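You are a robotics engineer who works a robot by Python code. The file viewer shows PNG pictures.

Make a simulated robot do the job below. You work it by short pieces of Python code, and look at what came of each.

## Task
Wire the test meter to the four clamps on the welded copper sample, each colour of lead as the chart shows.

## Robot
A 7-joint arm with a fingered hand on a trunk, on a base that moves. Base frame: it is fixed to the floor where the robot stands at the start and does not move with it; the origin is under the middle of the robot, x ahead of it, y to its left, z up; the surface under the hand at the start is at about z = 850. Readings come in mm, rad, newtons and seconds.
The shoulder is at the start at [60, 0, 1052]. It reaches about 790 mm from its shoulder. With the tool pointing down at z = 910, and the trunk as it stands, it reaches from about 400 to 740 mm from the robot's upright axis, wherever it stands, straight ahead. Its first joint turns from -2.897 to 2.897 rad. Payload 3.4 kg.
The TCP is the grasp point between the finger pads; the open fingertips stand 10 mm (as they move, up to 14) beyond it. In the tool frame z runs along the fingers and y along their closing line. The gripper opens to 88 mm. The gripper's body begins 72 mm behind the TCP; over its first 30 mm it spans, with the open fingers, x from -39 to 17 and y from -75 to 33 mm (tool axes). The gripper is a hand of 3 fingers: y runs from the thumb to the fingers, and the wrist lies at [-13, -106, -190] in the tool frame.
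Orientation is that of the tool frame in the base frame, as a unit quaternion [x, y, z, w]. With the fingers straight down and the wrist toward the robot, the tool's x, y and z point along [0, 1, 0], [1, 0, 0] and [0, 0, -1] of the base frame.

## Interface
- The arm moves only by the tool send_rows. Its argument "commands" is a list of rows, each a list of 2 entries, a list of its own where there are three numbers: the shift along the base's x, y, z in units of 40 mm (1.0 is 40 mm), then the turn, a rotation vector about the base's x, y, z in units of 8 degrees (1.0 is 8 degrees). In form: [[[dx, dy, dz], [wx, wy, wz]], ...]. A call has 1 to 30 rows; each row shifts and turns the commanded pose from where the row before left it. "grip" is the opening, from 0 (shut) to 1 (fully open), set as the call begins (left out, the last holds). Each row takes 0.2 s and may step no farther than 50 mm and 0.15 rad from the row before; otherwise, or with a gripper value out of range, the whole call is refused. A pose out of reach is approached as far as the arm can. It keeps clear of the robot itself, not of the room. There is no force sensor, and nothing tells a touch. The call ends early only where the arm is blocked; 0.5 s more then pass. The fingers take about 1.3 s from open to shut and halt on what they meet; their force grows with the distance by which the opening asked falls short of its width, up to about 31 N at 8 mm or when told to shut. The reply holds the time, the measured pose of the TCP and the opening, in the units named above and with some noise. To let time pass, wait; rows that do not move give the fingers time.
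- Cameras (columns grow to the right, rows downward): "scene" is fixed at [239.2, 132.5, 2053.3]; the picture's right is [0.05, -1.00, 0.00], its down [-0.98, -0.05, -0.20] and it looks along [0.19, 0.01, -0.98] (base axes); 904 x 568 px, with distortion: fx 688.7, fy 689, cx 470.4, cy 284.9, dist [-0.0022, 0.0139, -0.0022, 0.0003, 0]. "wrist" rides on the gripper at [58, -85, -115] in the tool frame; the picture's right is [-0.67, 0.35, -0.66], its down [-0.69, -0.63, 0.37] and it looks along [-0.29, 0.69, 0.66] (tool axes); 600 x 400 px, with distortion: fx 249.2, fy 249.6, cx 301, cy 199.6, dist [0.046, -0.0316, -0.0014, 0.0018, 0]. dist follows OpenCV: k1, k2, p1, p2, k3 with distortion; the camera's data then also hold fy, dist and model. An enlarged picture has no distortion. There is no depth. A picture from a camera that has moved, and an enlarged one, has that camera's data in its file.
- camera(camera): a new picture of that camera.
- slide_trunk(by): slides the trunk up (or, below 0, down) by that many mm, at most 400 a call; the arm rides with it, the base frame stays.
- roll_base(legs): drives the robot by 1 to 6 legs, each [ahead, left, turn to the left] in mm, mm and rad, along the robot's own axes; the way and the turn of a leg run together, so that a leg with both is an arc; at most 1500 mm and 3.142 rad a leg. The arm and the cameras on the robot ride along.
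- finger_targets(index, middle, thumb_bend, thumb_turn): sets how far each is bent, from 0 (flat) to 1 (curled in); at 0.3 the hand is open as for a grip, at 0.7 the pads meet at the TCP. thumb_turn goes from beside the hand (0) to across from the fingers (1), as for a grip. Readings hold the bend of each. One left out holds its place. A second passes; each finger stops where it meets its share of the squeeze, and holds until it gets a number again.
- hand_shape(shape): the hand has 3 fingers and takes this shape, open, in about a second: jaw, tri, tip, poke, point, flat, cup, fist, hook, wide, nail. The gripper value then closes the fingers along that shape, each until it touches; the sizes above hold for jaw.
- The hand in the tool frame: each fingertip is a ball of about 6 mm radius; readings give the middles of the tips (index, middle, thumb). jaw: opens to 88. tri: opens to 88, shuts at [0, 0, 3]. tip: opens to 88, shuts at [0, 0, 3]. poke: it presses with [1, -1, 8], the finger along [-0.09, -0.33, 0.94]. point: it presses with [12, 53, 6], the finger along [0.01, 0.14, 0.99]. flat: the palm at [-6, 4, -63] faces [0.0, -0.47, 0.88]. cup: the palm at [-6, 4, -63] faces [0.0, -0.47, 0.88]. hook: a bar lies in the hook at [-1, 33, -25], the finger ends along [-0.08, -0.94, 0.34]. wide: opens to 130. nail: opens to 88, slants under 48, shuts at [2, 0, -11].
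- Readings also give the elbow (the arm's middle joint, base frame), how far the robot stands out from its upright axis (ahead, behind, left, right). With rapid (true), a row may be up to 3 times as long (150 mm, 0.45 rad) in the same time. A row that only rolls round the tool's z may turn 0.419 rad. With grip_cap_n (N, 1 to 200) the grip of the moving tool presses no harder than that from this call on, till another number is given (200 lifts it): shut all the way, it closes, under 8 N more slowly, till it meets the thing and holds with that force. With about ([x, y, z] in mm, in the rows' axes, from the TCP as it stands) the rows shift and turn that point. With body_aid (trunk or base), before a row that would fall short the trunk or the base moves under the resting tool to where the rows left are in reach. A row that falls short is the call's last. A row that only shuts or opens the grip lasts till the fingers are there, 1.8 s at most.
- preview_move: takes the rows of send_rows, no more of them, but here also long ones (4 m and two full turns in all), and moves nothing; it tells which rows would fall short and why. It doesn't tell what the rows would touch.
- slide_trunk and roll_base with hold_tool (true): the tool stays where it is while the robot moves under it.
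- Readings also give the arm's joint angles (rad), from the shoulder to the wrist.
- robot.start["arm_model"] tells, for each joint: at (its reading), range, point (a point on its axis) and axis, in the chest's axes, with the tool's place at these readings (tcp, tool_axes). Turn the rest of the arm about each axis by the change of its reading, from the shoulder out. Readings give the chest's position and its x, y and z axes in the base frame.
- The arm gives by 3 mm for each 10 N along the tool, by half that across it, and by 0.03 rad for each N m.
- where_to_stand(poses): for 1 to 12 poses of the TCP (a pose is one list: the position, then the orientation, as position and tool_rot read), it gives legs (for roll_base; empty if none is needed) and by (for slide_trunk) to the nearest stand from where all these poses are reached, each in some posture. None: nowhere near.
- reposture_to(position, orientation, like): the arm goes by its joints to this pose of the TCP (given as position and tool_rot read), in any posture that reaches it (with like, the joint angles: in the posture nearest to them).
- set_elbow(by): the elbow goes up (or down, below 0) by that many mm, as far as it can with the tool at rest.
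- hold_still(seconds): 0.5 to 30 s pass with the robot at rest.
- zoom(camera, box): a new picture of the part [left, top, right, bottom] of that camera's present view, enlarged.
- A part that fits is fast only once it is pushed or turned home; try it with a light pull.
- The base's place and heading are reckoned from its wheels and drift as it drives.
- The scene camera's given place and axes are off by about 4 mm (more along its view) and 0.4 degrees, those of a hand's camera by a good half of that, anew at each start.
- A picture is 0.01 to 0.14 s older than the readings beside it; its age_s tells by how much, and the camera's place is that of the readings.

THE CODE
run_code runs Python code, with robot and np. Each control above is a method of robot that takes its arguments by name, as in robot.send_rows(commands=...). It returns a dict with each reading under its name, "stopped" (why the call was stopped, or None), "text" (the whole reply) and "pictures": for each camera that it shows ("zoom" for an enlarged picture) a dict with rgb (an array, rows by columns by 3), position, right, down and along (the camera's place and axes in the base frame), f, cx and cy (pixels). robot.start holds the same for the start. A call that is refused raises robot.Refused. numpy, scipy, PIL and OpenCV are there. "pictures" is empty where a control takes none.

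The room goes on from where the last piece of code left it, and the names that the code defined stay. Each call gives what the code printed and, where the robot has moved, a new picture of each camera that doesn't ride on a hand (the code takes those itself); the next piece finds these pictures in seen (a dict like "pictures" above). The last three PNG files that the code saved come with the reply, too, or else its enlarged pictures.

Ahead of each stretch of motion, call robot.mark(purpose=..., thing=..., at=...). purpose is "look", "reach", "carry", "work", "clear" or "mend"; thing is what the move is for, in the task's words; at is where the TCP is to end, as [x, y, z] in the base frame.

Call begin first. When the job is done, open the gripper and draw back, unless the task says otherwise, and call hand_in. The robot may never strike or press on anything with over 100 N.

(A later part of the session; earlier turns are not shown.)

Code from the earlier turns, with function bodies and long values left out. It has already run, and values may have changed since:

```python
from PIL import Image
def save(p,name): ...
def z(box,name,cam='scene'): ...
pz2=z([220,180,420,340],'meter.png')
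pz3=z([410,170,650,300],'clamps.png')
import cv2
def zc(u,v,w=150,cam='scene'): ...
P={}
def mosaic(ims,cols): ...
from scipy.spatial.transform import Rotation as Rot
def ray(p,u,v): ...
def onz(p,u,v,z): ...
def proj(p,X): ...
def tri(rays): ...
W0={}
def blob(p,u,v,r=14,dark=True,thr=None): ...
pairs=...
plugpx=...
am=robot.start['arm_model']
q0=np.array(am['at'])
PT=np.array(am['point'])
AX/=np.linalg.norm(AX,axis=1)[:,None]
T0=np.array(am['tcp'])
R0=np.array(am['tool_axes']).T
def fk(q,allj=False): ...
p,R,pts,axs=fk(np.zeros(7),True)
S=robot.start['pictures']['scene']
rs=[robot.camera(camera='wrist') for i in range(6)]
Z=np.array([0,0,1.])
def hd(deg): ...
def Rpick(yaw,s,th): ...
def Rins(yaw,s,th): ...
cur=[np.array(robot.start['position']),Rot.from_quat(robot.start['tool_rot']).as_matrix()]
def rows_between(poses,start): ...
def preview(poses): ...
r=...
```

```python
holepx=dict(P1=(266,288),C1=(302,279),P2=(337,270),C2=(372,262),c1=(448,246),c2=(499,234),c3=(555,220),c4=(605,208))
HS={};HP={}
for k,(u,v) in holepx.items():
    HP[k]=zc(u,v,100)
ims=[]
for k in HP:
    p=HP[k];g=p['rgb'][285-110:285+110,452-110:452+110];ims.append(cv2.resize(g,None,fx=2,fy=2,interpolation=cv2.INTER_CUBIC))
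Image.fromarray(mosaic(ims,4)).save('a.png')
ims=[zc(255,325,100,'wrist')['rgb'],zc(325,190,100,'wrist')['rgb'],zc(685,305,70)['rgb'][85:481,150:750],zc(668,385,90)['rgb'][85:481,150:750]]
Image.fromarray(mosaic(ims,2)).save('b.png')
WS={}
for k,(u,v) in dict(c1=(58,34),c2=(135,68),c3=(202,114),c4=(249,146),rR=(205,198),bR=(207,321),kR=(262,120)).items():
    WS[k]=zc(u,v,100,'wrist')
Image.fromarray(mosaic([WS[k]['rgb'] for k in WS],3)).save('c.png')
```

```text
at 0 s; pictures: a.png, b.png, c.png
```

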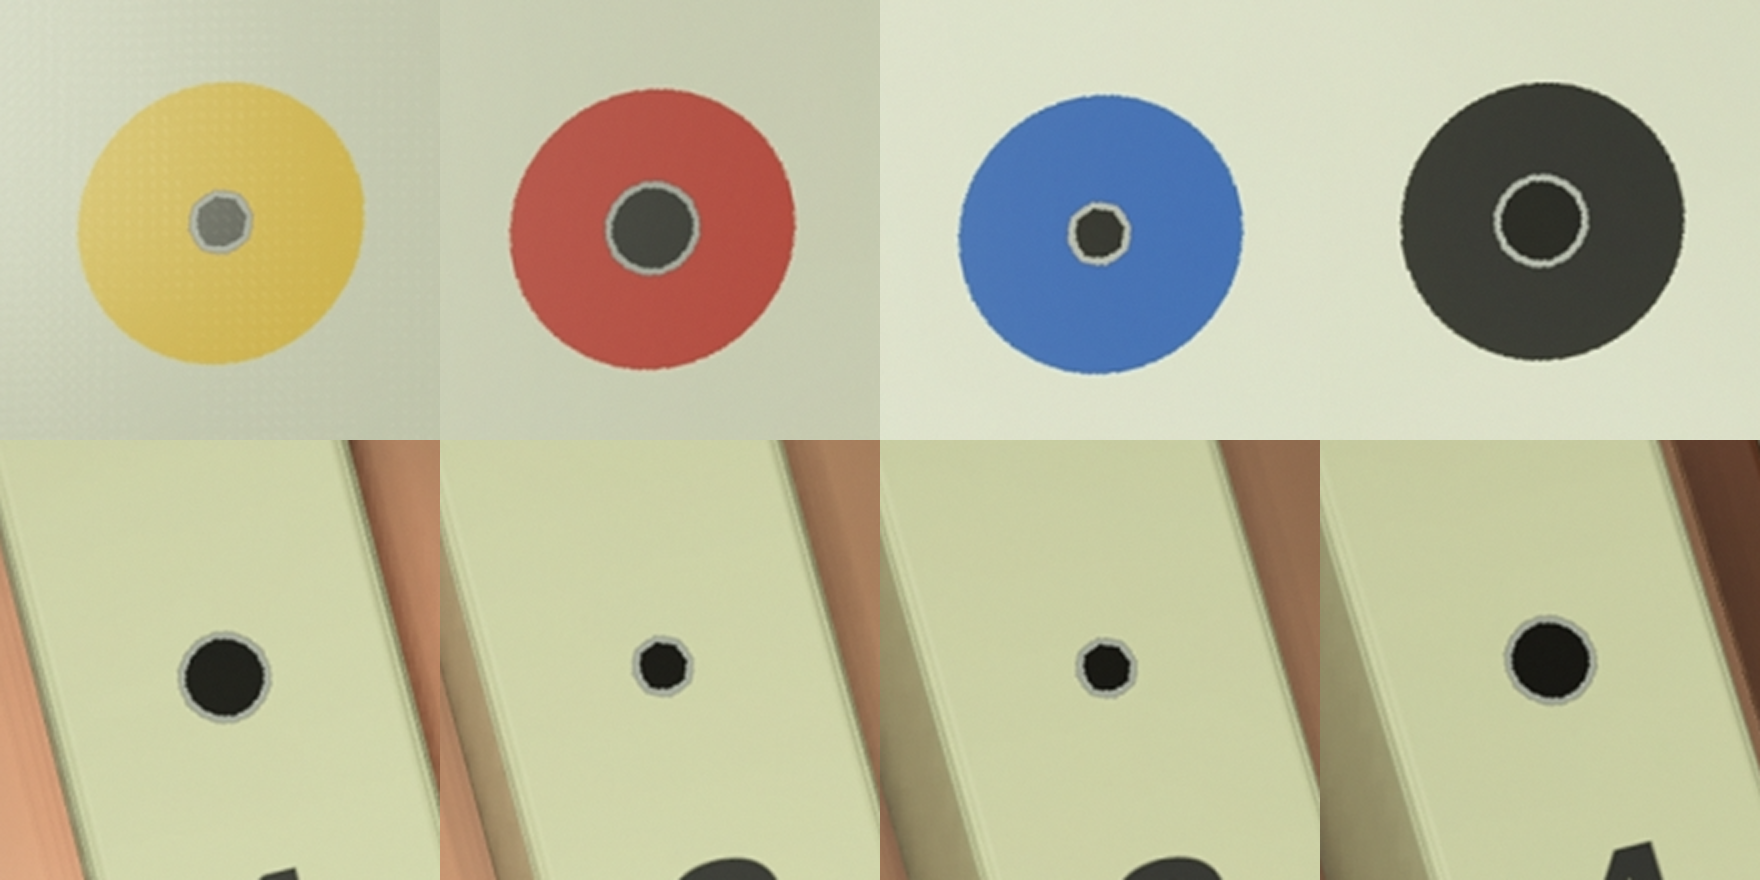

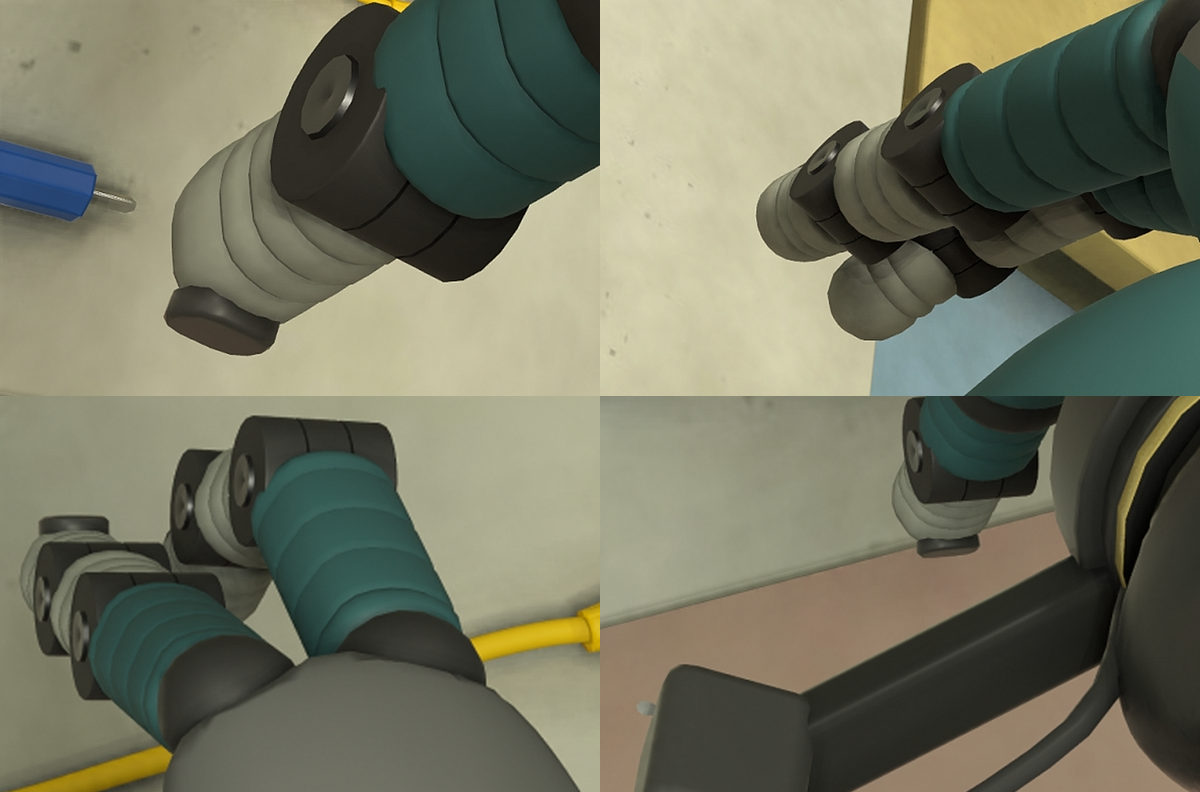

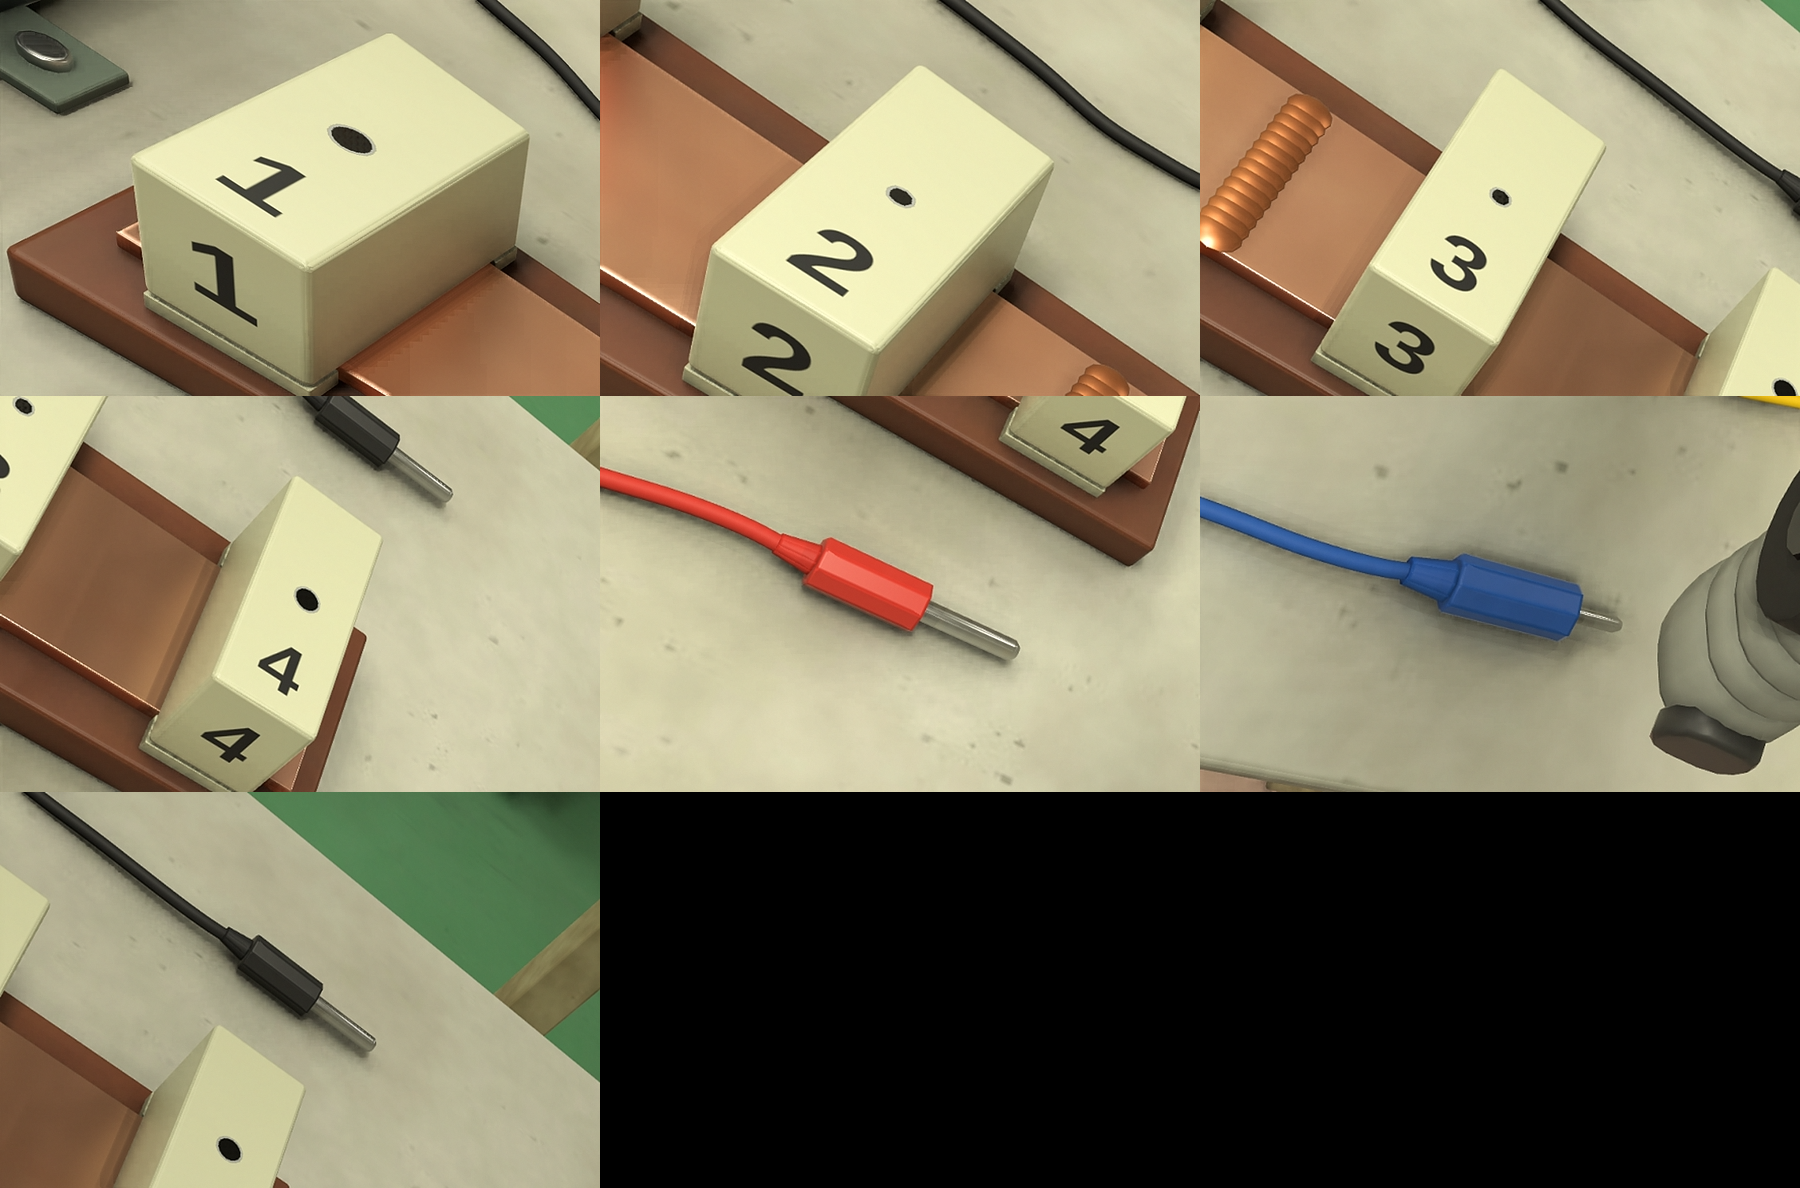

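```python
from scipy.spatial.transform import Slerp
LOG=[]
last=robot.start
def pose_of(r): return np.array(r['position'],float),Rot.from_quat(r['tool_rot']).as_matrix()
def bez(C,t):
    C=[np.array(c,float) for c in C]
    while len(C)>1: C=[(1-t)*a+t*b for a,b in zip(C[:-1],C[1:])]
    return C[0]
def sstep(t,a=0,b=1):
    t=np.clip((t-a)/(b-a),0,1);return t*t*(3-2*t)
def make_path(ctrl,Rend,vmax=35,wmax=0.12,rw=(0,1),start=None,nmin=2,Rmid=None):
    p0,Ra=start if start is not None else cur
    C=[p0]+list(ctrl)
    if Rmid is None: sl=Slerp([0,1],Rot.from_matrix([Ra,Rend]))
    else: sl=Slerp([0,.5,1],Rot.from_matrix([Ra,Rmid,Rend]))
    ts=np.linspace(0,1,401)
    Ps=np.array([bez(C,t) for t in ts])
    f=np.clip((ts-rw[0])/(rw[1]-rw[0]),0,1);f=0.5*f+0.5*sstep(f)
    Rs=sl(f)
    dp=np.linalg.norm(np.diff(Ps,axis=0),axis=1)/vmax;dw=(Rs[1:]*Rs[:-1].inv()).magnitude()/wmax
    c=np.r_[0,np.cumsum(np.maximum(np.sqrt(dp**2+0.3*dw**2),dw)+1e-9)]
    L=c[-1];n=max(nmin,int(np.ceil(L+min(2,L))))
    w=np.ones(n)
    if n>=5: w[0]=w[-1]=0.35;w[1]=w[-2]=0.75
    elif n>=3: w[0]=w[-1]=0.6
    s=np.cumsum(w)/w.sum()*L
    out=[]
    for si in s:
        t=np.interp(si,c,ts);ff=np.clip((t-rw[0])/(rw[1]-rw[0]),0,1);ff=0.5*ff+0.5*sstep(ff)
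        out.append((bez(C,t),sl([ff]).as_matrix()[0]))
    out[-1]=(np.array(C[-1],float),Rend)
    return out
def report(r):
    p,R=pose_of(r)
    print('t',r['clock'],'pos',p,'err',p-cur[0],'roterr(deg)',np.degrees(Rot.from_matrix(R@cur[1].T).as_rotvec()),'w',r['width'],'stopped',r['stopped'])
    print('  tips',r['fingertips'],'q',r['joint angles'])
def run(poses,**kw):
    global last
    rows=rows_between(poses,cur)
    for i in range(0,len(rows),30):
        r=robot.send_rows(commands=rows[i:i+30],**kw)
        last=r;LOG.append(r)
        j=min(i+30,len(rows))-1
        cur[0],cur[1]=np.array(poses[j][0],float),poses[j][1]
        if r['stopped']: print(r['text']);break
    report(r);return r
def move(ctrl,Rend=None,grip=None,cap=None,**kw):
    Rend=cur[1] if Rend is None else Rend
    k={}
    if grip is not None:k['grip']=grip
    if cap is not None:k['grip_cap_n']=cap
    return run(make_path(ctrl,Rend,**kw),**k)
tgt=np.array([506,-80,905.])
robot.mark(purpose='reach',thing='red lead, right plug',at=[506,-80,861])
r=move([[480,-90,1040],tgt],Rpick(-69.6,-1,6),grip=0.4)
print(r['text'])
w1=robot.camera(camera='wrist')['pictures']['wrist'];save(w1,'w.png')
```

```text
t 2.5 pos [506.3 -81.4 905. ] err [ 0.3 -1.4  0. ] roterr(deg) [-0.23  0.3  -0.03] w 35.3 stopped None
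  tips [[5.4, 23.2, 3.1], [-8.9, 22.9, 2.5], [0.9, -24.3, 2.2]] q [-0.36, 0.428, -0.752, 2.014, 1.326, 0.581, -1.74]
clock: 2.5
position: [506.3, -81.4, 905.0]
tool_rot: [0.57, 0.82, -0.033, 0.042]
width: 35.3
shape: jaw
bend: [0.54, 0.55, 0.53, 1.0]
fingertips: [[5.4, 23.2, 3.1], [-8.9, 22.9, 2.5], [0.9, -24.3, 2.2]]
joint angles: [-0.36, 0.428, -0.752, 2.014, 1.326, 0.581, -1.74]
elbow: [190.9, 24.1, 1274.8]
joints allow a turn about the tool's z of: [3.665, -2.443]
trunk travel left (down, up): [-525.0, 65.0]
robot x, y, heading: [1.4, -0.6, -0.005]
stands out: [561.0, 245.0, 251.0, 237.0]
chest position: [-0.1, 0.7, 1050.6]
chest axes: [[1.0, 0.0, 0.0002], [0.0, 1.0, -0.0005], [-0.0002, 0.0005, 1.0]]
at 3 s; pictures: scene, w.png
```

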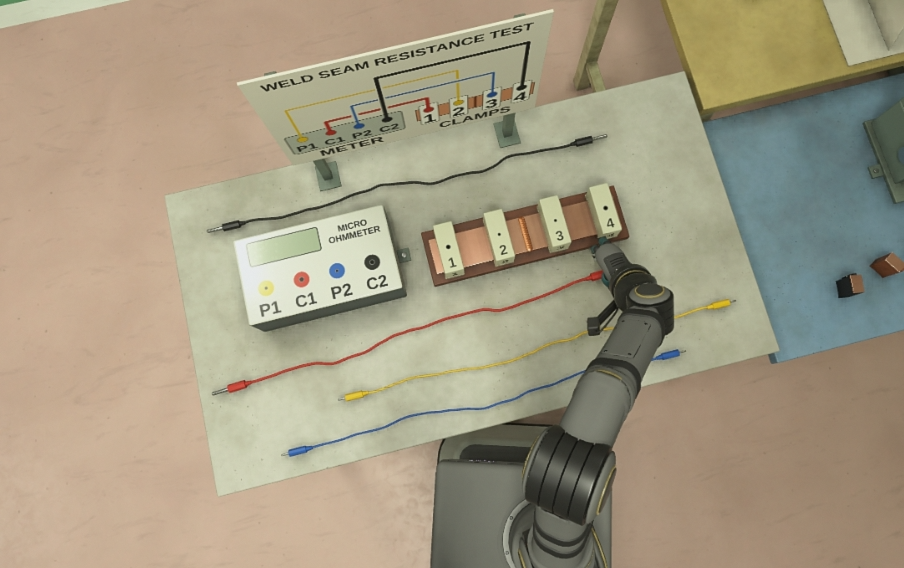

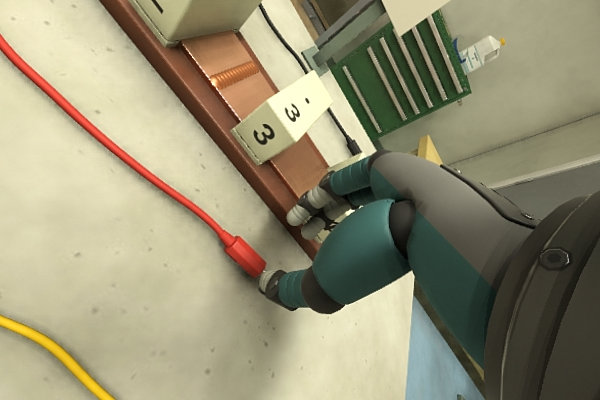

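```python
P['bR']=zc(669,355,100)
def tiles(cam,box,w):
    h=w*568/904 if cam=='scene' else w*2/3
    out=[]
    for v in np.arange(box[1]+h/2,box[3]+h/2-1,h*0.95):
        for u in np.arange(box[0]+w/2,box[2]+w/2-1,w*0.95):
            W,H=(904,568) if cam=='scene' else (600,400)
            out.append(zc(min(u,W-w/2),min(v,H-h/2),w,cam))
    return out
ST=tiles('scene',[160,70,790,500],180)
W1=tiles('wrist',[0,0,420,400],200)
print(len(ST),len(W1))
def ortho(pics,x0,x1,y0,y1,zz,res=0.5):
    xs=np.arange(x1,x0,-res);ys=np.arange(y1,y0,-res)
    X,Y=np.meshgrid(xs,ys,indexing='ij')
    out=np.zeros(X.shape+(3,),np.uint8);M=np.zeros(X.shape,bool)
    for p in pics:
        D=np.stack([X-p['position'][0],Y-p['position'][1],np.full_like(X,zz-p['position'][2])],-1)
        c=D@p['along']
        with np.errstate(all='ignore'):
            u=(D@p['right'])/c*p['f']+p['cx'];v=(D@p['down'])/c*p['f']+p['cy']
        h,w=p['rgb'].shape[:2]
        m=(c>0)&(u>1)&(v>1)&(u<w-2)&(v<h-2)&~M
        if not m.any(): continue
        im=cv2.remap(p['rgb'],u.astype(np.float32),v.astype(np.float32),cv2.INTER_LINEAR)
        out[m]=im[m];M|=m
    return out,M
o1,m1=ortho(ST,340,620,-260,120,850)
o2,m2=ortho(W1,340,620,-260,120,850)
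o0,m0=ortho(list(WS.values())+list(W0.values()),340,620,-260,120,850)
o3,m3=ortho(list(P.values()),340,620,-260,120,850)
Image.fromarray(mosaic([o1,o2,o0,o3],2)).save('a.png')
W1z=dict(c3=zc(300,103,100,'wrist'),rR=zc(250,255,100,'wrist'),kR=zc(340,140,100,'wrist'))
Image.fromarray(mosaic([p['rgb'] for p in W1z.values()],3)).save('b.png')
print(w1['position'],cur[0]+cur[1]@[58,-85,-115],pose_of(last)[0]+pose_of(last)[1]@[58,-85,-115])
```

```text
16 12
[ 402.3  -42.7 1011. ] [ 402.03  -44.3  1013.31] [ 402.91  -45.21 1013.7 ]
at 3 s; pictures: a.png, b.png
```

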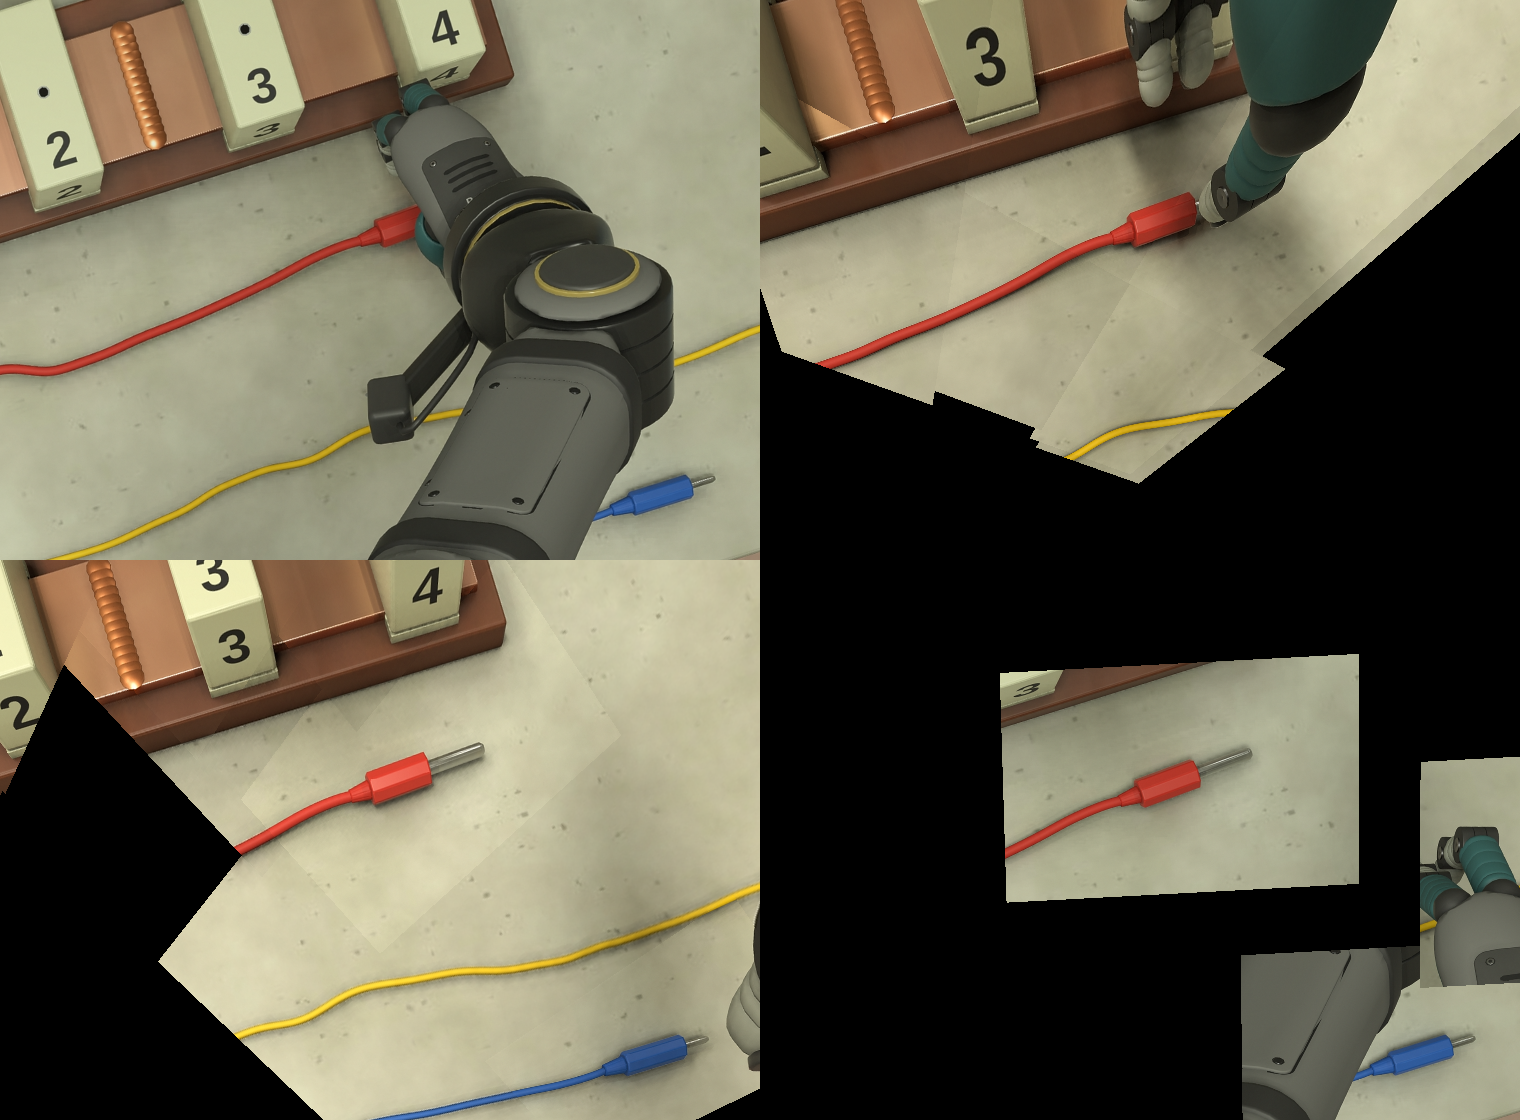

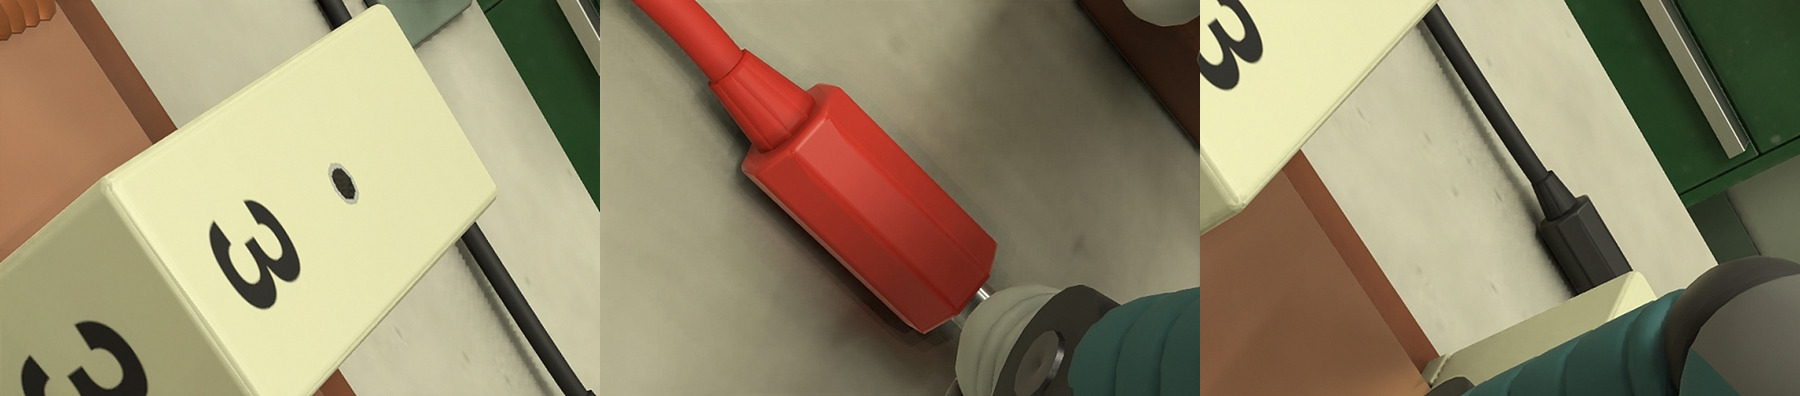

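```python
from scipy.optimize import least_squares
from scipy import ndimage as ndi
def camR(p): 
    R=np.column_stack([p['right'],p['down'],p['along']]);U,_,V=np.linalg.svd(R);return U@V
def nxy(p,u,v): return np.array([(u-p['cx'])/p['f'],(v-p['cy'])/p['f']])
def withpose(p,pos,R):
    q=dict(p);q['position']=np.array(pos);q['right'],q['down'],q['along']=R[:,0],R[:,1],R[:,2];return q
def tablemask(o,M):
    f=o.astype(float)+1;r,g,b=f[...,0],f[...,1],f[...,2]
    m=M&(r/g>0.9)&(r/g<1.09)&(b/g>0.68)&(b/g<0.97)&(g>95)
    return ndi.binary_erosion(ndi.binary_closing(m,iterations=2)&M,iterations=4)
def hp(o,M):
    g=np.log(cv2.cvtColor(o,cv2.COLOR_RGB2GRAY).astype(np.float32)+5);m=M.astype(np.float32)
    a=cv2.GaussianBlur(g*m,(0,0),1.2)/(cv2.GaussianBlur(m,(0,0),1.2)+1e-4);b=cv2.GaussianBlur(g*m,(0,0),6)/(cv2.GaussianBlur(m,(0,0),6)+1e-4)
    return (np.clip(a-b,-.2,.1)*m).astype(np.float32)
GX0,GX1,GY0,GY1=80,920,-410,720
REF_list=list(P.values())+list(HP.values())+ST
def buildref(pics):
    H=None
    for p in pics:
        o,M=ortho([p],GX0,GX1,GY0,GY1,850)
        m=tablemask(o,M);h=hp(o,m)
        if H is None: H=np.zeros_like(h);N=np.zeros(h.shape)
        new=m&(N==0);H[new]=h[new];N[new]=1
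    return H,N>0
REFH,REFM=buildref(REF_list)
def match(pics,maxd=330,srch=24,hw=22,step=30,thr=0.62):
    out=[]
    for p in pics:
        c=p['position']
        x0,x1,y0,y1=max(GX0,int(c[0]-maxd)),min(GX1,int(c[0]+maxd)),max(GY0,int(c[1]-maxd)),min(GY1,int(c[1]+maxd))
        o,M=ortho([p],x0,x1,y0,y1,850)
        if M.sum()<2000: continue
        m=tablemask(o,M);h=hp(o,m)
        i0,j0=int((GX1-x1)*2),int((GY1-y1)*2)
        for i in range(hw,h.shape[0]-hw,step):
            for j in range(hw,h.shape[1]-hw,step):
                if m[i-hw:i+hw+1,j-hw:j+hw+1].mean()<0.97: continue
                I,J=i+i0,j+j0;e=hw+srch
                if I<e or J<e or I+e>=REFH.shape[0] or J+e>=REFH.shape[1]: continue
                if REFM[I-hw:I+hw+1,J-hw:J+hw+1].mean()<0.9: continue
                cc=cv2.matchTemplate(REFH[I-e:I+e+1,J-e:J+e+1],h[i-hw:i+hw+1,j-hw:j+hw+1],cv2.TM_CCOEFF_NORMED)
                a,b=np.unravel_index(cc.argmax(),cc.shape)
                if cc[a,b]<thr or min(a,b)==0 or max(a,b)==2*srch: continue
                da=(cc[a-1,b]-cc[a+1,b])/(2*(cc[a-1,b]-2*cc[a,b]+cc[a+1,b]));db=(cc[a,b-1]-cc[a,b+1])/(2*(cc[a,b-1]-2*cc[a,b]+cc[a,b+1]))
                Xw=np.array([x1-i*.5,y1-j*.5,850]);Xs=Xw-np.array([(a+da-srch)*.5,(b+db-srch)*.5,0])
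                cw=camR(p).T@(Xw-p['position']);cs=SR0.T@(Xs-SP0)
                out.append(np.r_[cw[:2]/cw[2],cs[:2]/cs[2],Xw[:2],Xs[:2],cc[a,b]])
    return np.array(out)
SR0=camR(S);SP0=np.array(S['position'],float)
M0=match(list(WS.values())+list(W0.values()),maxd=500);M1=match(W1+list(W1z.values()))
for M in (M0,M1):
    print(len(M));d=M[:,6:8]-M[:,4:6];print(np.c_[M[:,4:6],d,M[:,8]][::max(1,len(M)//20)])
Image.fromarray(np.clip(128+REFH*1200,0,255).astype(np.uint8)[::2,::2]).save('a.png')
```

```text
362
[[ 650.    262.     -1.53   -2.27    0.95]
 [ 665.     67.      0.5    -1.92    0.65]
 [ 725.   -143.      2.01   -2.15    0.95]
 [ 680.   -158.      2.02   -2.55    0.93]
 [ 515.   -128.      1.01   -3.45    0.86]
 [ 740.    -68.      1.38   -2.09    0.67]
 [ 725.    232.     -1.06   -2.01    0.85]
 [ 620.    202.     -1.05   -2.62    0.81]
 [ 725.     -8.      0.81   -2.13    0.85]
 [ 695.   -158.      2.21   -2.58    0.92]
 [ 500.     -8.      0.13   -3.07    0.64]
 [ 650.   -233.      2.19   -3.4     0.84]
 [ 620.   -188.      1.95   -3.3     0.92]
 [ 605.   -278.      2.69   -3.94    0.89]
 [ 575.   -218.      1.99   -3.65    0.8 ]
 [ 560.   -293.      2.56   -4.15    0.91]
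 [ 530.   -143.      1.22   -3.49    0.93]
 [ 515.   -263.      1.85   -4.07    0.86]
 [ 485.   -233.      1.71   -4.01    0.84]
 [ 455.    -68.      0.28   -3.47    0.89]
 [ 365.    -53.      0.14   -3.8     0.7 ]]
158
[[ 496.     81.      0.99   -1.84    0.95]
 [ 481.     51.      0.89   -2.33    0.9 ]
 [ 676.     96.      3.14   -0.52    0.76]
 [ 466.    -39.      1.     -3.34    0.95]
 [ 706.    -24.      4.59   -2.06    0.92]
 [ 646.   -234.      5.21   -5.57    0.87]
 [ 601.   -219.      4.2    -5.12    0.94]
 [ 586.   -249.      4.07   -5.74    0.96]
 [ 541.   -174.      3.05   -4.72    0.87]
 [ 496.   -159.      1.99   -4.81    0.83]
 [ 706.   -279.      6.7    -5.97    0.85]
 [ 661.   -234.      5.48   -5.43    0.88]
 [ 646.   -294.      5.8    -6.54    0.9 ]
 [ 601.   -279.      4.77   -6.4     0.93]
 [ 616.   -234.      4.43   -5.38    0.84]
 [ 586.   -219.      3.99   -5.08    0.95]
 [ 571.   -249.      4.03   -5.72    0.97]
 [ 541.   -204.      3.16   -5.04    0.87]
 [ 481.   -129.      1.68   -4.03    0.63]
 [ 691.   -279.      6.49   -6.27    0.84]
 [ 661.   -279.      5.79   -6.12    0.9 ]
 [ 631.   -279.      5.19   -6.36    0.89]
 [ 706.     -9.      4.42   -1.7     0.96]]
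at 3 s; pictures: a.png
```

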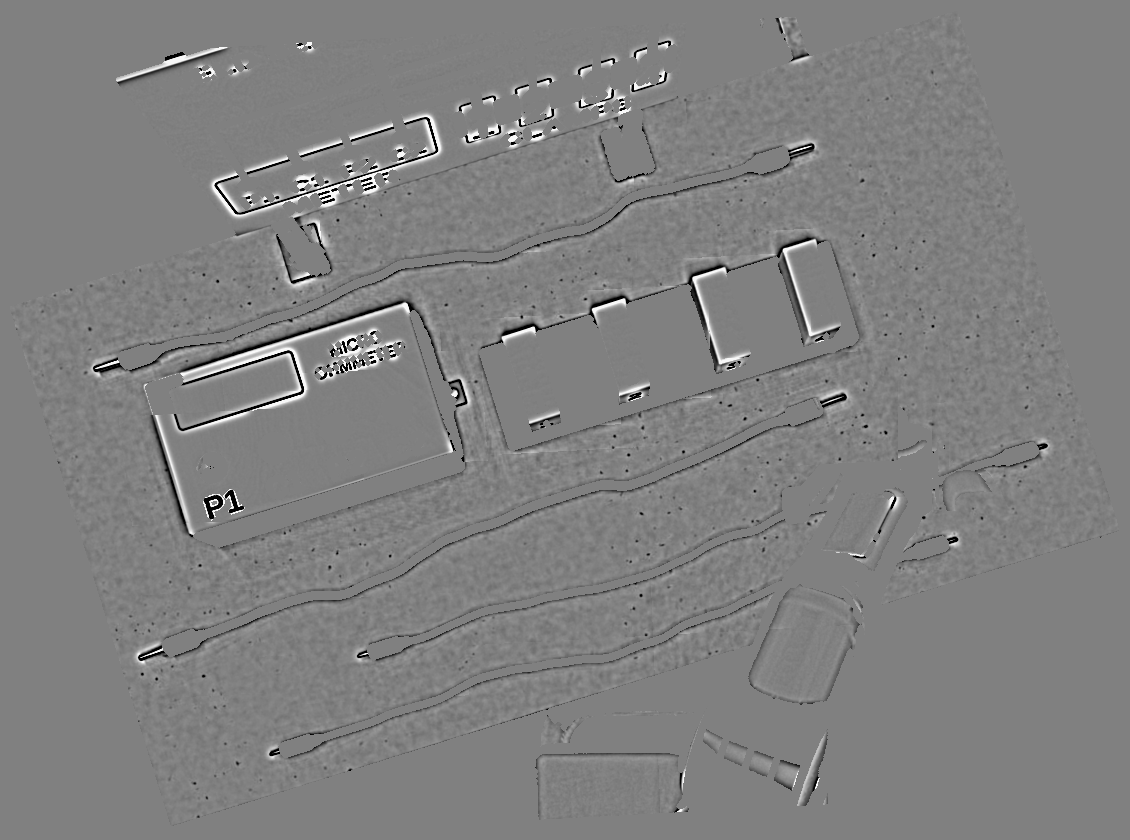

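```python
Nn=np.column_stack([[-0.67,0.35,-0.66],[-0.69,-0.63,0.37],[-0.29,0.69,0.66]]);U_,_,V_=np.linalg.svd(Nn);NR=U_@V_;NP=np.array([58,-85,-115.])
FR=[]
def holeobs(p,u,v,r=26):
    b=blob(p,u,v,r);return nxy(p,b[0],b[1])
HS={}
for k,(u,v) in dict(P1=(452,286),C1=(448,289),P2=(452,292),C2=(452,286),c1=(454,294),c2=(453,288),c3=(455,289),c4=(457,285)).items():
    p=HP[k];g=p['rgb'].astype(float)
    if k[0]=='c': HS[k]=holeobs(p,u,v,32)
    else:
        ref=g[v-40:v-34,u-3:u+3].mean((0,1));bg=g[v-90:v-84,u-3:u+3].mean((0,1))
        s=g[v-85:v+86,u-85:u+86];m=np.linalg.norm(s-bg,axis=2)>0.5*np.linalg.norm(ref-bg)
        m=ndi.binary_fill_holes(m);l,n=ndi.label(m);m=l==l[85,85];yy,xx=np.nonzero(m)
        HS[k]=nxy(p,xx.mean()+u-85,yy.mean()+v-85);print(k,xx.mean()+u-85,yy.mean()+v-85,np.sqrt(m.sum()/np.pi)*2)
f0=dict(cmd=(np.array(robot.start['position']),Rot.from_quat(robot.start['tool_rot']).as_matrix()),meas=pose_of(robot.start),pic=(WS['c1']['position'],camR(WS['c1'])),M=M0,
  H=dict(c1=holeobs(WS['c1'],351,139,30),c2=holeobs(WS['c2'],301,196),c3=holeobs(WS['c3'],299,196),c4=holeobs(WS['c4'],307,203)),stand=0,usecmd=False)
f1=dict(cmd=(cur[0].copy(),cur[1].copy()),meas=pose_of(last),pic=(w1['position'],camR(w1)),M=M1,H=dict(c3=holeobs(W1z['c3'],344,183)),stand=0,usecmd=True)
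FR=[f0,f1]
HN=['P1','C1','P2','C2','c1','c2','c3','c4']
rv=lambda v:Rot.from_rotvec(v).as_matrix()
lg=lambda R:Rot.from_matrix(R).as_rotvec()
CAL={}
def unpack(x,ns):
    d=dict(sp=SP0+x[0:3],sR=rv(x[3:6]/1000)@SR0,tz=850+x[6],mp=NP+x[7:10],mR=rv(x[10:13]/1000)@NR,np_=NP+x[13:16],nR=rv(x[16:19]/1000)@NR,zc=914+x[19],zm=930+x[20])
    d['stand']=[(np.zeros(3),np.eye(3))]+[(np.r_[x[21+3*i:23+3*i],0],rv([0,0,x[23+3*i]/1000])) for i in range(ns)]
    return d
def splane(d,n,zz):
    n=np.atleast_2d(n);D=np.c_[n,np.ones(len(n))]@d['sR'].T
    return d['sp']+D*((zz-d['sp'][2])/D[:,2])[:,None]
def holes(d): return {k:splane(d,HS[k],d['zc'] if k[0]=='c' else d['zm'])[0] for k in HN}
def ba(verbose=True):
    ns=max(f['stand'] for f in FR);o=21+3*ns
    sub=[f['M'][np.linspace(0,len(f['M'])-1,min(len(f['M']),70)).astype(int)] if len(f['M']) else f['M'] for f in FR]
    def res(x,info=False):
        d=unpack(x,ns);r=[x[0:3]/[4,4,6],x[3:6]/7,[x[6]/4],(x[7:10]-x[13:16])/2.3,(x[10:13]-x[16:19])/4,x[13:16]/.3,x[16:19]/4,x[19:21]/5,x[21:o]/30]
        H=holes(d);inf=[]
        for i,f in enumerate(FR):
            xx=x[o+6*i:o+6*i+6];p=f['meas'][0]+xx[:3];R=rv(xx[3:]/1000)@f['meas'][1]   # in the robot's reckoned frame
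            r+=[xx[:3]/.8,xx[3:]/4]
            if f['usecmd']: r+=[(p-f['cmd'][0])/.8,lg(R@f['cmd'][1].T)/.006]
            Rp=f['pic'][1]@d['nR'].T;pp=f['pic'][0]-Rp@d['np_']
            r+=[(p-pp)/1.0,lg(R@Rp.T)/.004]
            sp_,sR_=d['stand'][f['stand']];pw=sR_@p+sp_;Rw=sR_@R
            cp=pw+Rw@d['mp'];cR=Rw@d['mR'];e=np.zeros(1)
            if len(sub[i]):
                X=splane(d,sub[i][:,2:4],d['tz']);c=(X-cp)@cR;e=(c[:,:2]/c[:,2:]-sub[i][:,:2])*np.linalg.norm(c,axis=1)[:,None]/np.sqrt(1+(sub[i][:,:2]**2).sum(1))[:,None]
                e=e.ravel()/0.2;r.append(e/(1+e**2/4)**.25)
            he={}
            for k,n in f['H'].items():
                c=cR.T@(H[k]-cp);eh=(c[:2]/c[2]-n)*c[2];r.append(eh/0.12);he[k]=eh
            inf.append((p,R,cp,cR,np.median(abs(e))*.2,he,pp,Rp))
        return (d,inf) if info else np.concatenate(r)
    x0=np.zeros(o+6*len(FR))
    s=least_squares(res,x0,method='lm')
    d,inf=res(s.x,True);CAL.update(d);CAL['H']=holes(d)
    cov=np.linalg.inv(s.jac.T@s.jac);sd=np.sqrt(np.diag(cov))
    for f,i in zip(FR,inf): f['T']=i[:2];f['cam']=i[2:4]
    if verbose:
        print('scene',s.x[:6],'tz %.2f+-%.2f zc %.2f zm %.2f+-%.2f'%(d['tz'],sd[6],d['zc'],d['zm'],sd[20]),'mount',s.x[7:13],'sd',sd[7:13],'nom',s.x[13:19],'stands',s.x[21:o])
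        for f,i in list(zip(FR,inf))[-(verbose if verbose is not True else 3):]:
            print(' true-cmd',i[0]-f['cmd'][0],np.degrees(lg(i[1]@f['cmd'][1].T)),'true-meas',i[0]-f['meas'][0],np.degrees(lg(i[1]@f['meas'][1].T)),'true-pic',i[0]-i[6],np.degrees(lg(i[1]@i[7].T)),'med %.2f'%i[4],len(f['M']),i[5])
ba()
print(CAL['H'])
def scal(p): return withpose(p,CAL['sp'],CAL['sR'])
Q=[onz(scal(P['rR']),u,v,CAL['tz']+7) for u,v in plugpx['rR']];print(Q)
print(tri([ray(scal(P['rR']),1200-904,903-571),ray(withpose(W1z['rR'],*FR[1]['cam']),727-600,65)]))
```

```text
P1 452.42676481691205 286.3975714105952 142.2563507335285
C1 447.82262899419607 289.2635372153836 141.29091556750072
P2 451.9737774627923 291.8456285033181 140.577206451951
C2 452.838623823434 285.3322297955209 140.05090212720938
scene [-0.91  0.12 -2.64  1.93 -2.64 -3.82] tz 851.06+-1.91 zc 913.34 zm 930.00+-5.00 mount [-0.09  1.01 -0.17  0.99 -0.54 -1.67] sd [1.53 1.68 1.77 2.23 2.2  3.94] nom [ 0.1   0.05  0.2   2.21  2.11 -1.42] stands []
 true-cmd [ 0.22 -0.34 -0.59] [-0.05 -0.03 -0.03] true-meas [ 0.22 -0.34 -0.59] [-0.05 -0.03 -0.03] true-pic [-0.18  0.17  0.55] [-0.05 -0.01  0.02] med 0.09 362 {'c1': array([0.07, 0.04]), 'c2': array([0.  , 0.02]), 'c3': array([-0.08, -0.05]), 'c4': array([-0.03, -0.05])}
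 true-cmd [ 0.03 -0.22 -0.48] [-0.21  0.21 -0.02] true-meas [-0.27  1.18 -0.48] [ 0.02 -0.08  0.  ] true-pic [ 0.27 -1.15  1.89] [ 0.04 -0.03  0.03] med 0.07 158 {'c3': array([0.09, 0.03])}
{'P1': array([441.69, 484.34, 930.  ]), 'C1': array([459.36, 426.87, 930.  ]), 'P2': array([477.08, 369.24, 930.  ]), 'C2': array([494.82, 311.85, 930.  ]), 'c1': array([531.54, 187.06, 913.34]), 'c2': array([557.94, 101.29, 913.34]), 'c3': array([587.28,   6.02, 913.34]), 'c4': array([613.65, -79.76, 913.34])}
[array([ 522.86, -122.19,  858.06]), array([512.7 , -95.62, 858.06]), array([502.43, -66.39, 858.06]), array([498.75, -56.67, 858.06])]
(array([498.36, -56.26, 859.69]), [np.float64(0.15374121367913526), np.float64(0.15374121367915786)])
at 3 s; pictures: none, as the robot has not moved
```

```python
def addframe(stand=0,box=[0,0,420,400],w=200,holes_=(),maxd=330,usecmd=True):
    pics=tiles('wrist',box,w)
    p0=pics[0];Rn=camR(p0)
    # first guess of the true camera
    sp_,sR_=CAL['stand'][min(stand,len(CAL['stand'])-1)] if 'standguess' not in CAL else CAL['standguess']
    Rt=sR_@Rn@CAL['nR'].T;pt=sR_@(p0['position']-Rn@CAL['nR'].T@CAL['np_'])+sp_
    cp=pt+Rt@CAL['mp'];cR=Rt@CAL['mR']
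    # express in the reference (nominal scene, z=850) frame
    A=SR0@CAL['sR'].T;X0=np.r_[cp[:2],CAL['tz']];n=CAL['sR'].T@(X0-CAL['sp']);Xr=splane(dict(sp=SP0,sR=SR0),n[:2]/n[2],850)[0]
    yaw=lg(A)[2];Ay=rv([0,0,yaw])
    M=match([withpose(p,Xr+Ay@(cp-X0),Ay@cR) for p in pics],maxd=maxd,srch=16,step=24)
    if len(M)>8:
        Hm,inl=cv2.findHomography(M[:,4:6],M[:,6:8],cv2.RANSAC,0.8);M=M[inl.ravel()>0]
    else: M=np.zeros((0,9))
    f=dict(cmd=(cur[0].copy(),cur[1].copy()),meas=pose_of(last),pic=(p0['position'],Rn),M=M,H={},stand=stand,usecmd=usecmd,pics=pics,cam=(cp,cR))
    FR.append(f);return f
def wz_at(X,w=100,f=None):
    f=FR[-1] if f is None else f
    full=dict(w1);full=withpose(full,*f['cam']);u,v=proj(full,X)
    u=np.clip(u,w/2,600-w/2);v=np.clip(v,w/3,400-w/3)
    return withpose(zc(u,v,w,'wrist'),*f['cam'])
def sz_at(X,w=100):
    u,v=proj(scal(S),X);return scal(zc(u,v,w))
a=hd(-69.8);Rg=Rpick(-69.8,-1,6)
ctr=np.array([507.55,-81.0,0])-3.0*a
tips=Rg@np.array([0,-0.5,3])
tgt=np.r_[(ctr-tips)[:2],862.0];print(tgt)
r=move([tgt+[0,0,20],tgt],Rg,vmax=20)
f=addframe();ba()
p=wz_at(tgt,150);save(p,'a.png')
save(robot.camera(camera='wrist')['pictures']['wrist'],'w.png')
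```

```text
[506.88 -77.72 862.  ]
t 3.9 pos [506.6 -79.  862.1] err [-0.28 -1.28  0.1 ] roterr(deg) [-0.23  0.3   0.17] w 35.3 stopped None
  tips [[5.4, 23.2, 3.1], [-8.9, 22.9, 2.5], [0.9, -24.3, 2.2]] q [-0.302, 0.539, -0.681, 2.026, 1.557, 0.572, -1.948]
scene [-0.33  0.96 -1.57  1.43 -1.97 -3.66] tz 850.53+-1.84 zc 912.85 zm 930.00+-5.00 mount [-0.07  0.96 -0.18  1.46 -0.31 -1.91] sd [1.46 1.63 1.77 1.85 1.82 3.75] nom [ 0.09  0.13  0.33  2.55  2.54 -1.62] stands []
 true-cmd [ 0.26 -0.38 -0.52] [-0.07 -0.04 -0.03] true-meas [ 0.26 -0.38 -0.52] [-0.07 -0.04 -0.03] true-pic [-0.09  0.19  0.42] [-0.05 -0.    0.03] med 0.09 362 {'c1': array([0.09, 0.05]), 'c2': array([0.  , 0.02]), 'c3': array([-0.09, -0.06]), 'c4': array([-0.04, -0.06])}
 true-cmd [ 0.16 -0.16 -0.74] [-0.22  0.19 -0.02] true-meas [-0.14  1.24 -0.74] [ 0.01 -0.1   0.01] true-pic [ 0.44 -1.04  1.44] [ 0.05 -0.02  0.04] med 0.07 158 {'c3': array([0.07, 0.02])}
 true-cmd [ 0.02 -0.68 -0.19] [-0.17  0.23  0.1 ] true-meas [ 0.3   0.6  -0.29] [ 0.06 -0.07 -0.07] true-pic [-1.26 -0.17  2.08] [ 0.01 -0.    0.01] med 0.06 195 {}
at 4 s; pictures: scene, a.png, w.png
```

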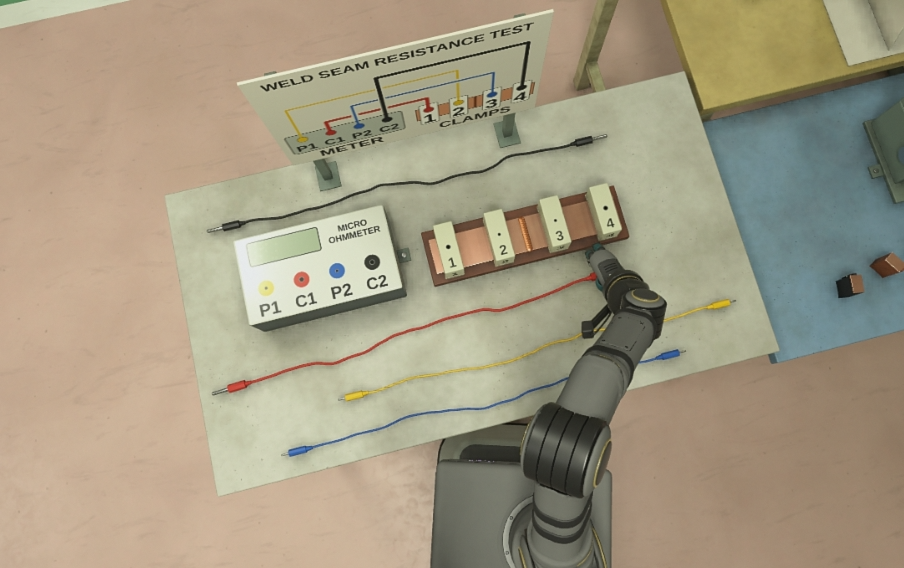

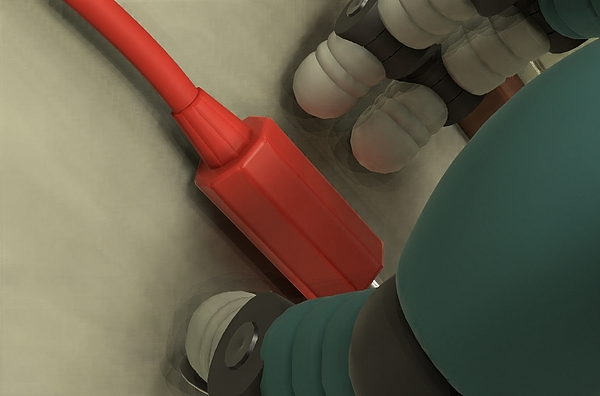

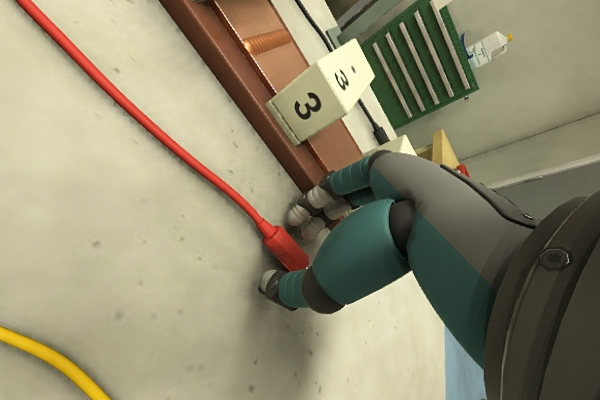

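```python
def big(p,k=2):
    q=dict(p);q['rgb']=cv2.resize(p['rgb'],None,fx=k,fy=k,interpolation=cv2.INTER_CUBIC);q['f']=p['f']*k;q['cx']=(p['cx']+.5)*k-.5;q['cy']=(p['cy']+.5)*k-.5;return q
def pj(p,X):
    c=(np.atleast_2d(X)-p['position'])@np.column_stack([p['right'],p['down'],p['along']])
    return c[:,:2]/c[:,2:]*p['f']+[p['cx'],p['cy']]
def poly(im,p,X,col,closed=True):
    cv2.polylines(im,[np.round(pj(p,X)*16).astype(np.int32)],closed,col,1,cv2.LINE_AA,4)
def sphere(im,p,c,r,col):
    d=c-p['position'];d/=np.linalg.norm(d);e1=np.cross(d,[0.1,0.2,1]);e1/=np.linalg.norm(e1);e2=np.cross(d,e1)
    t=np.linspace(0,2*np.pi,40)[:,None];poly(im,p,c+r*(np.cos(t)*e1+np.sin(t)*e2),col)
DIM=dict(L=dict(af=14.0,bl=30.,pl=28.5,pr=3.0,boot=10.,br0=4.6,br1=3.0),S=dict(af=12.2,bl=30.,pl=13.,pr=1.6,boot=10.,br0=4.6,br1=2.6))
# plug frame: origin = centre of the body's front face, z toward the pin tip
def drawplug(im,p,o,R,D,col=(0,255,255)):
    rr=D['af']/2/np.cos(np.pi/8);t=np.pi/8+np.arange(8)*np.pi/4
    ring=lambda r,zz,t:o+np.c_[r*np.cos(t),r*np.sin(t),np.full(len(t),zz)]@R.T
    A,B=ring(rr,0,t),ring(rr,-D['bl'],t);poly(im,p,A,col);poly(im,p,B,col)
    for i in range(8): poly(im,p,np.array([A[i],B[i]]),col,False)
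    t=np.linspace(0,2*np.pi,24)
    for r_,zz in ((D['pr'],0),(D['pr'],D['pl']-D['pr']*.6),(D['pr']*.4,D['pl']),(D['br0'],-D['bl']),(D['br1'],-D['bl']-D['boot'])): poly(im,p,ring(r_,zz,t),col)
def Rflat(yaw): a=hd(yaw);return np.column_stack([Z,np.cross(a,Z),a])
f=FR[-1];p=big(wz_at(tgt,120));im=p['rgb'].copy()
for t in last['fingertips']:
    c=f['T'][0]+f['T'][1]@t;sphere(im,p,c,6,(255,255,0));print(c)
Q=[onz(scal(P['rR']),u,v,CAL['tz']+7) for u,v in plugpx['rR']]
o=(Q[1]+Q[2])/2+15*hd(-69.8)
drawplug(im,p,o,Rflat(-69.8),DIM['L']);Image.fromarray(im).save('a.png')
p=big(scal(P['rR']),2);im=p['rgb'].copy();drawplug(im,p,o,Rflat(-69.8),DIM['L']);Image.fromarray(im[350:800,500:1400]).save('b.png')
```

```text
[526.89 -65.63 858.05]
[531.53 -79.01 860.16]
[483.87 -86.21 859.64]
at 4 s; pictures: a.png, b.png
```

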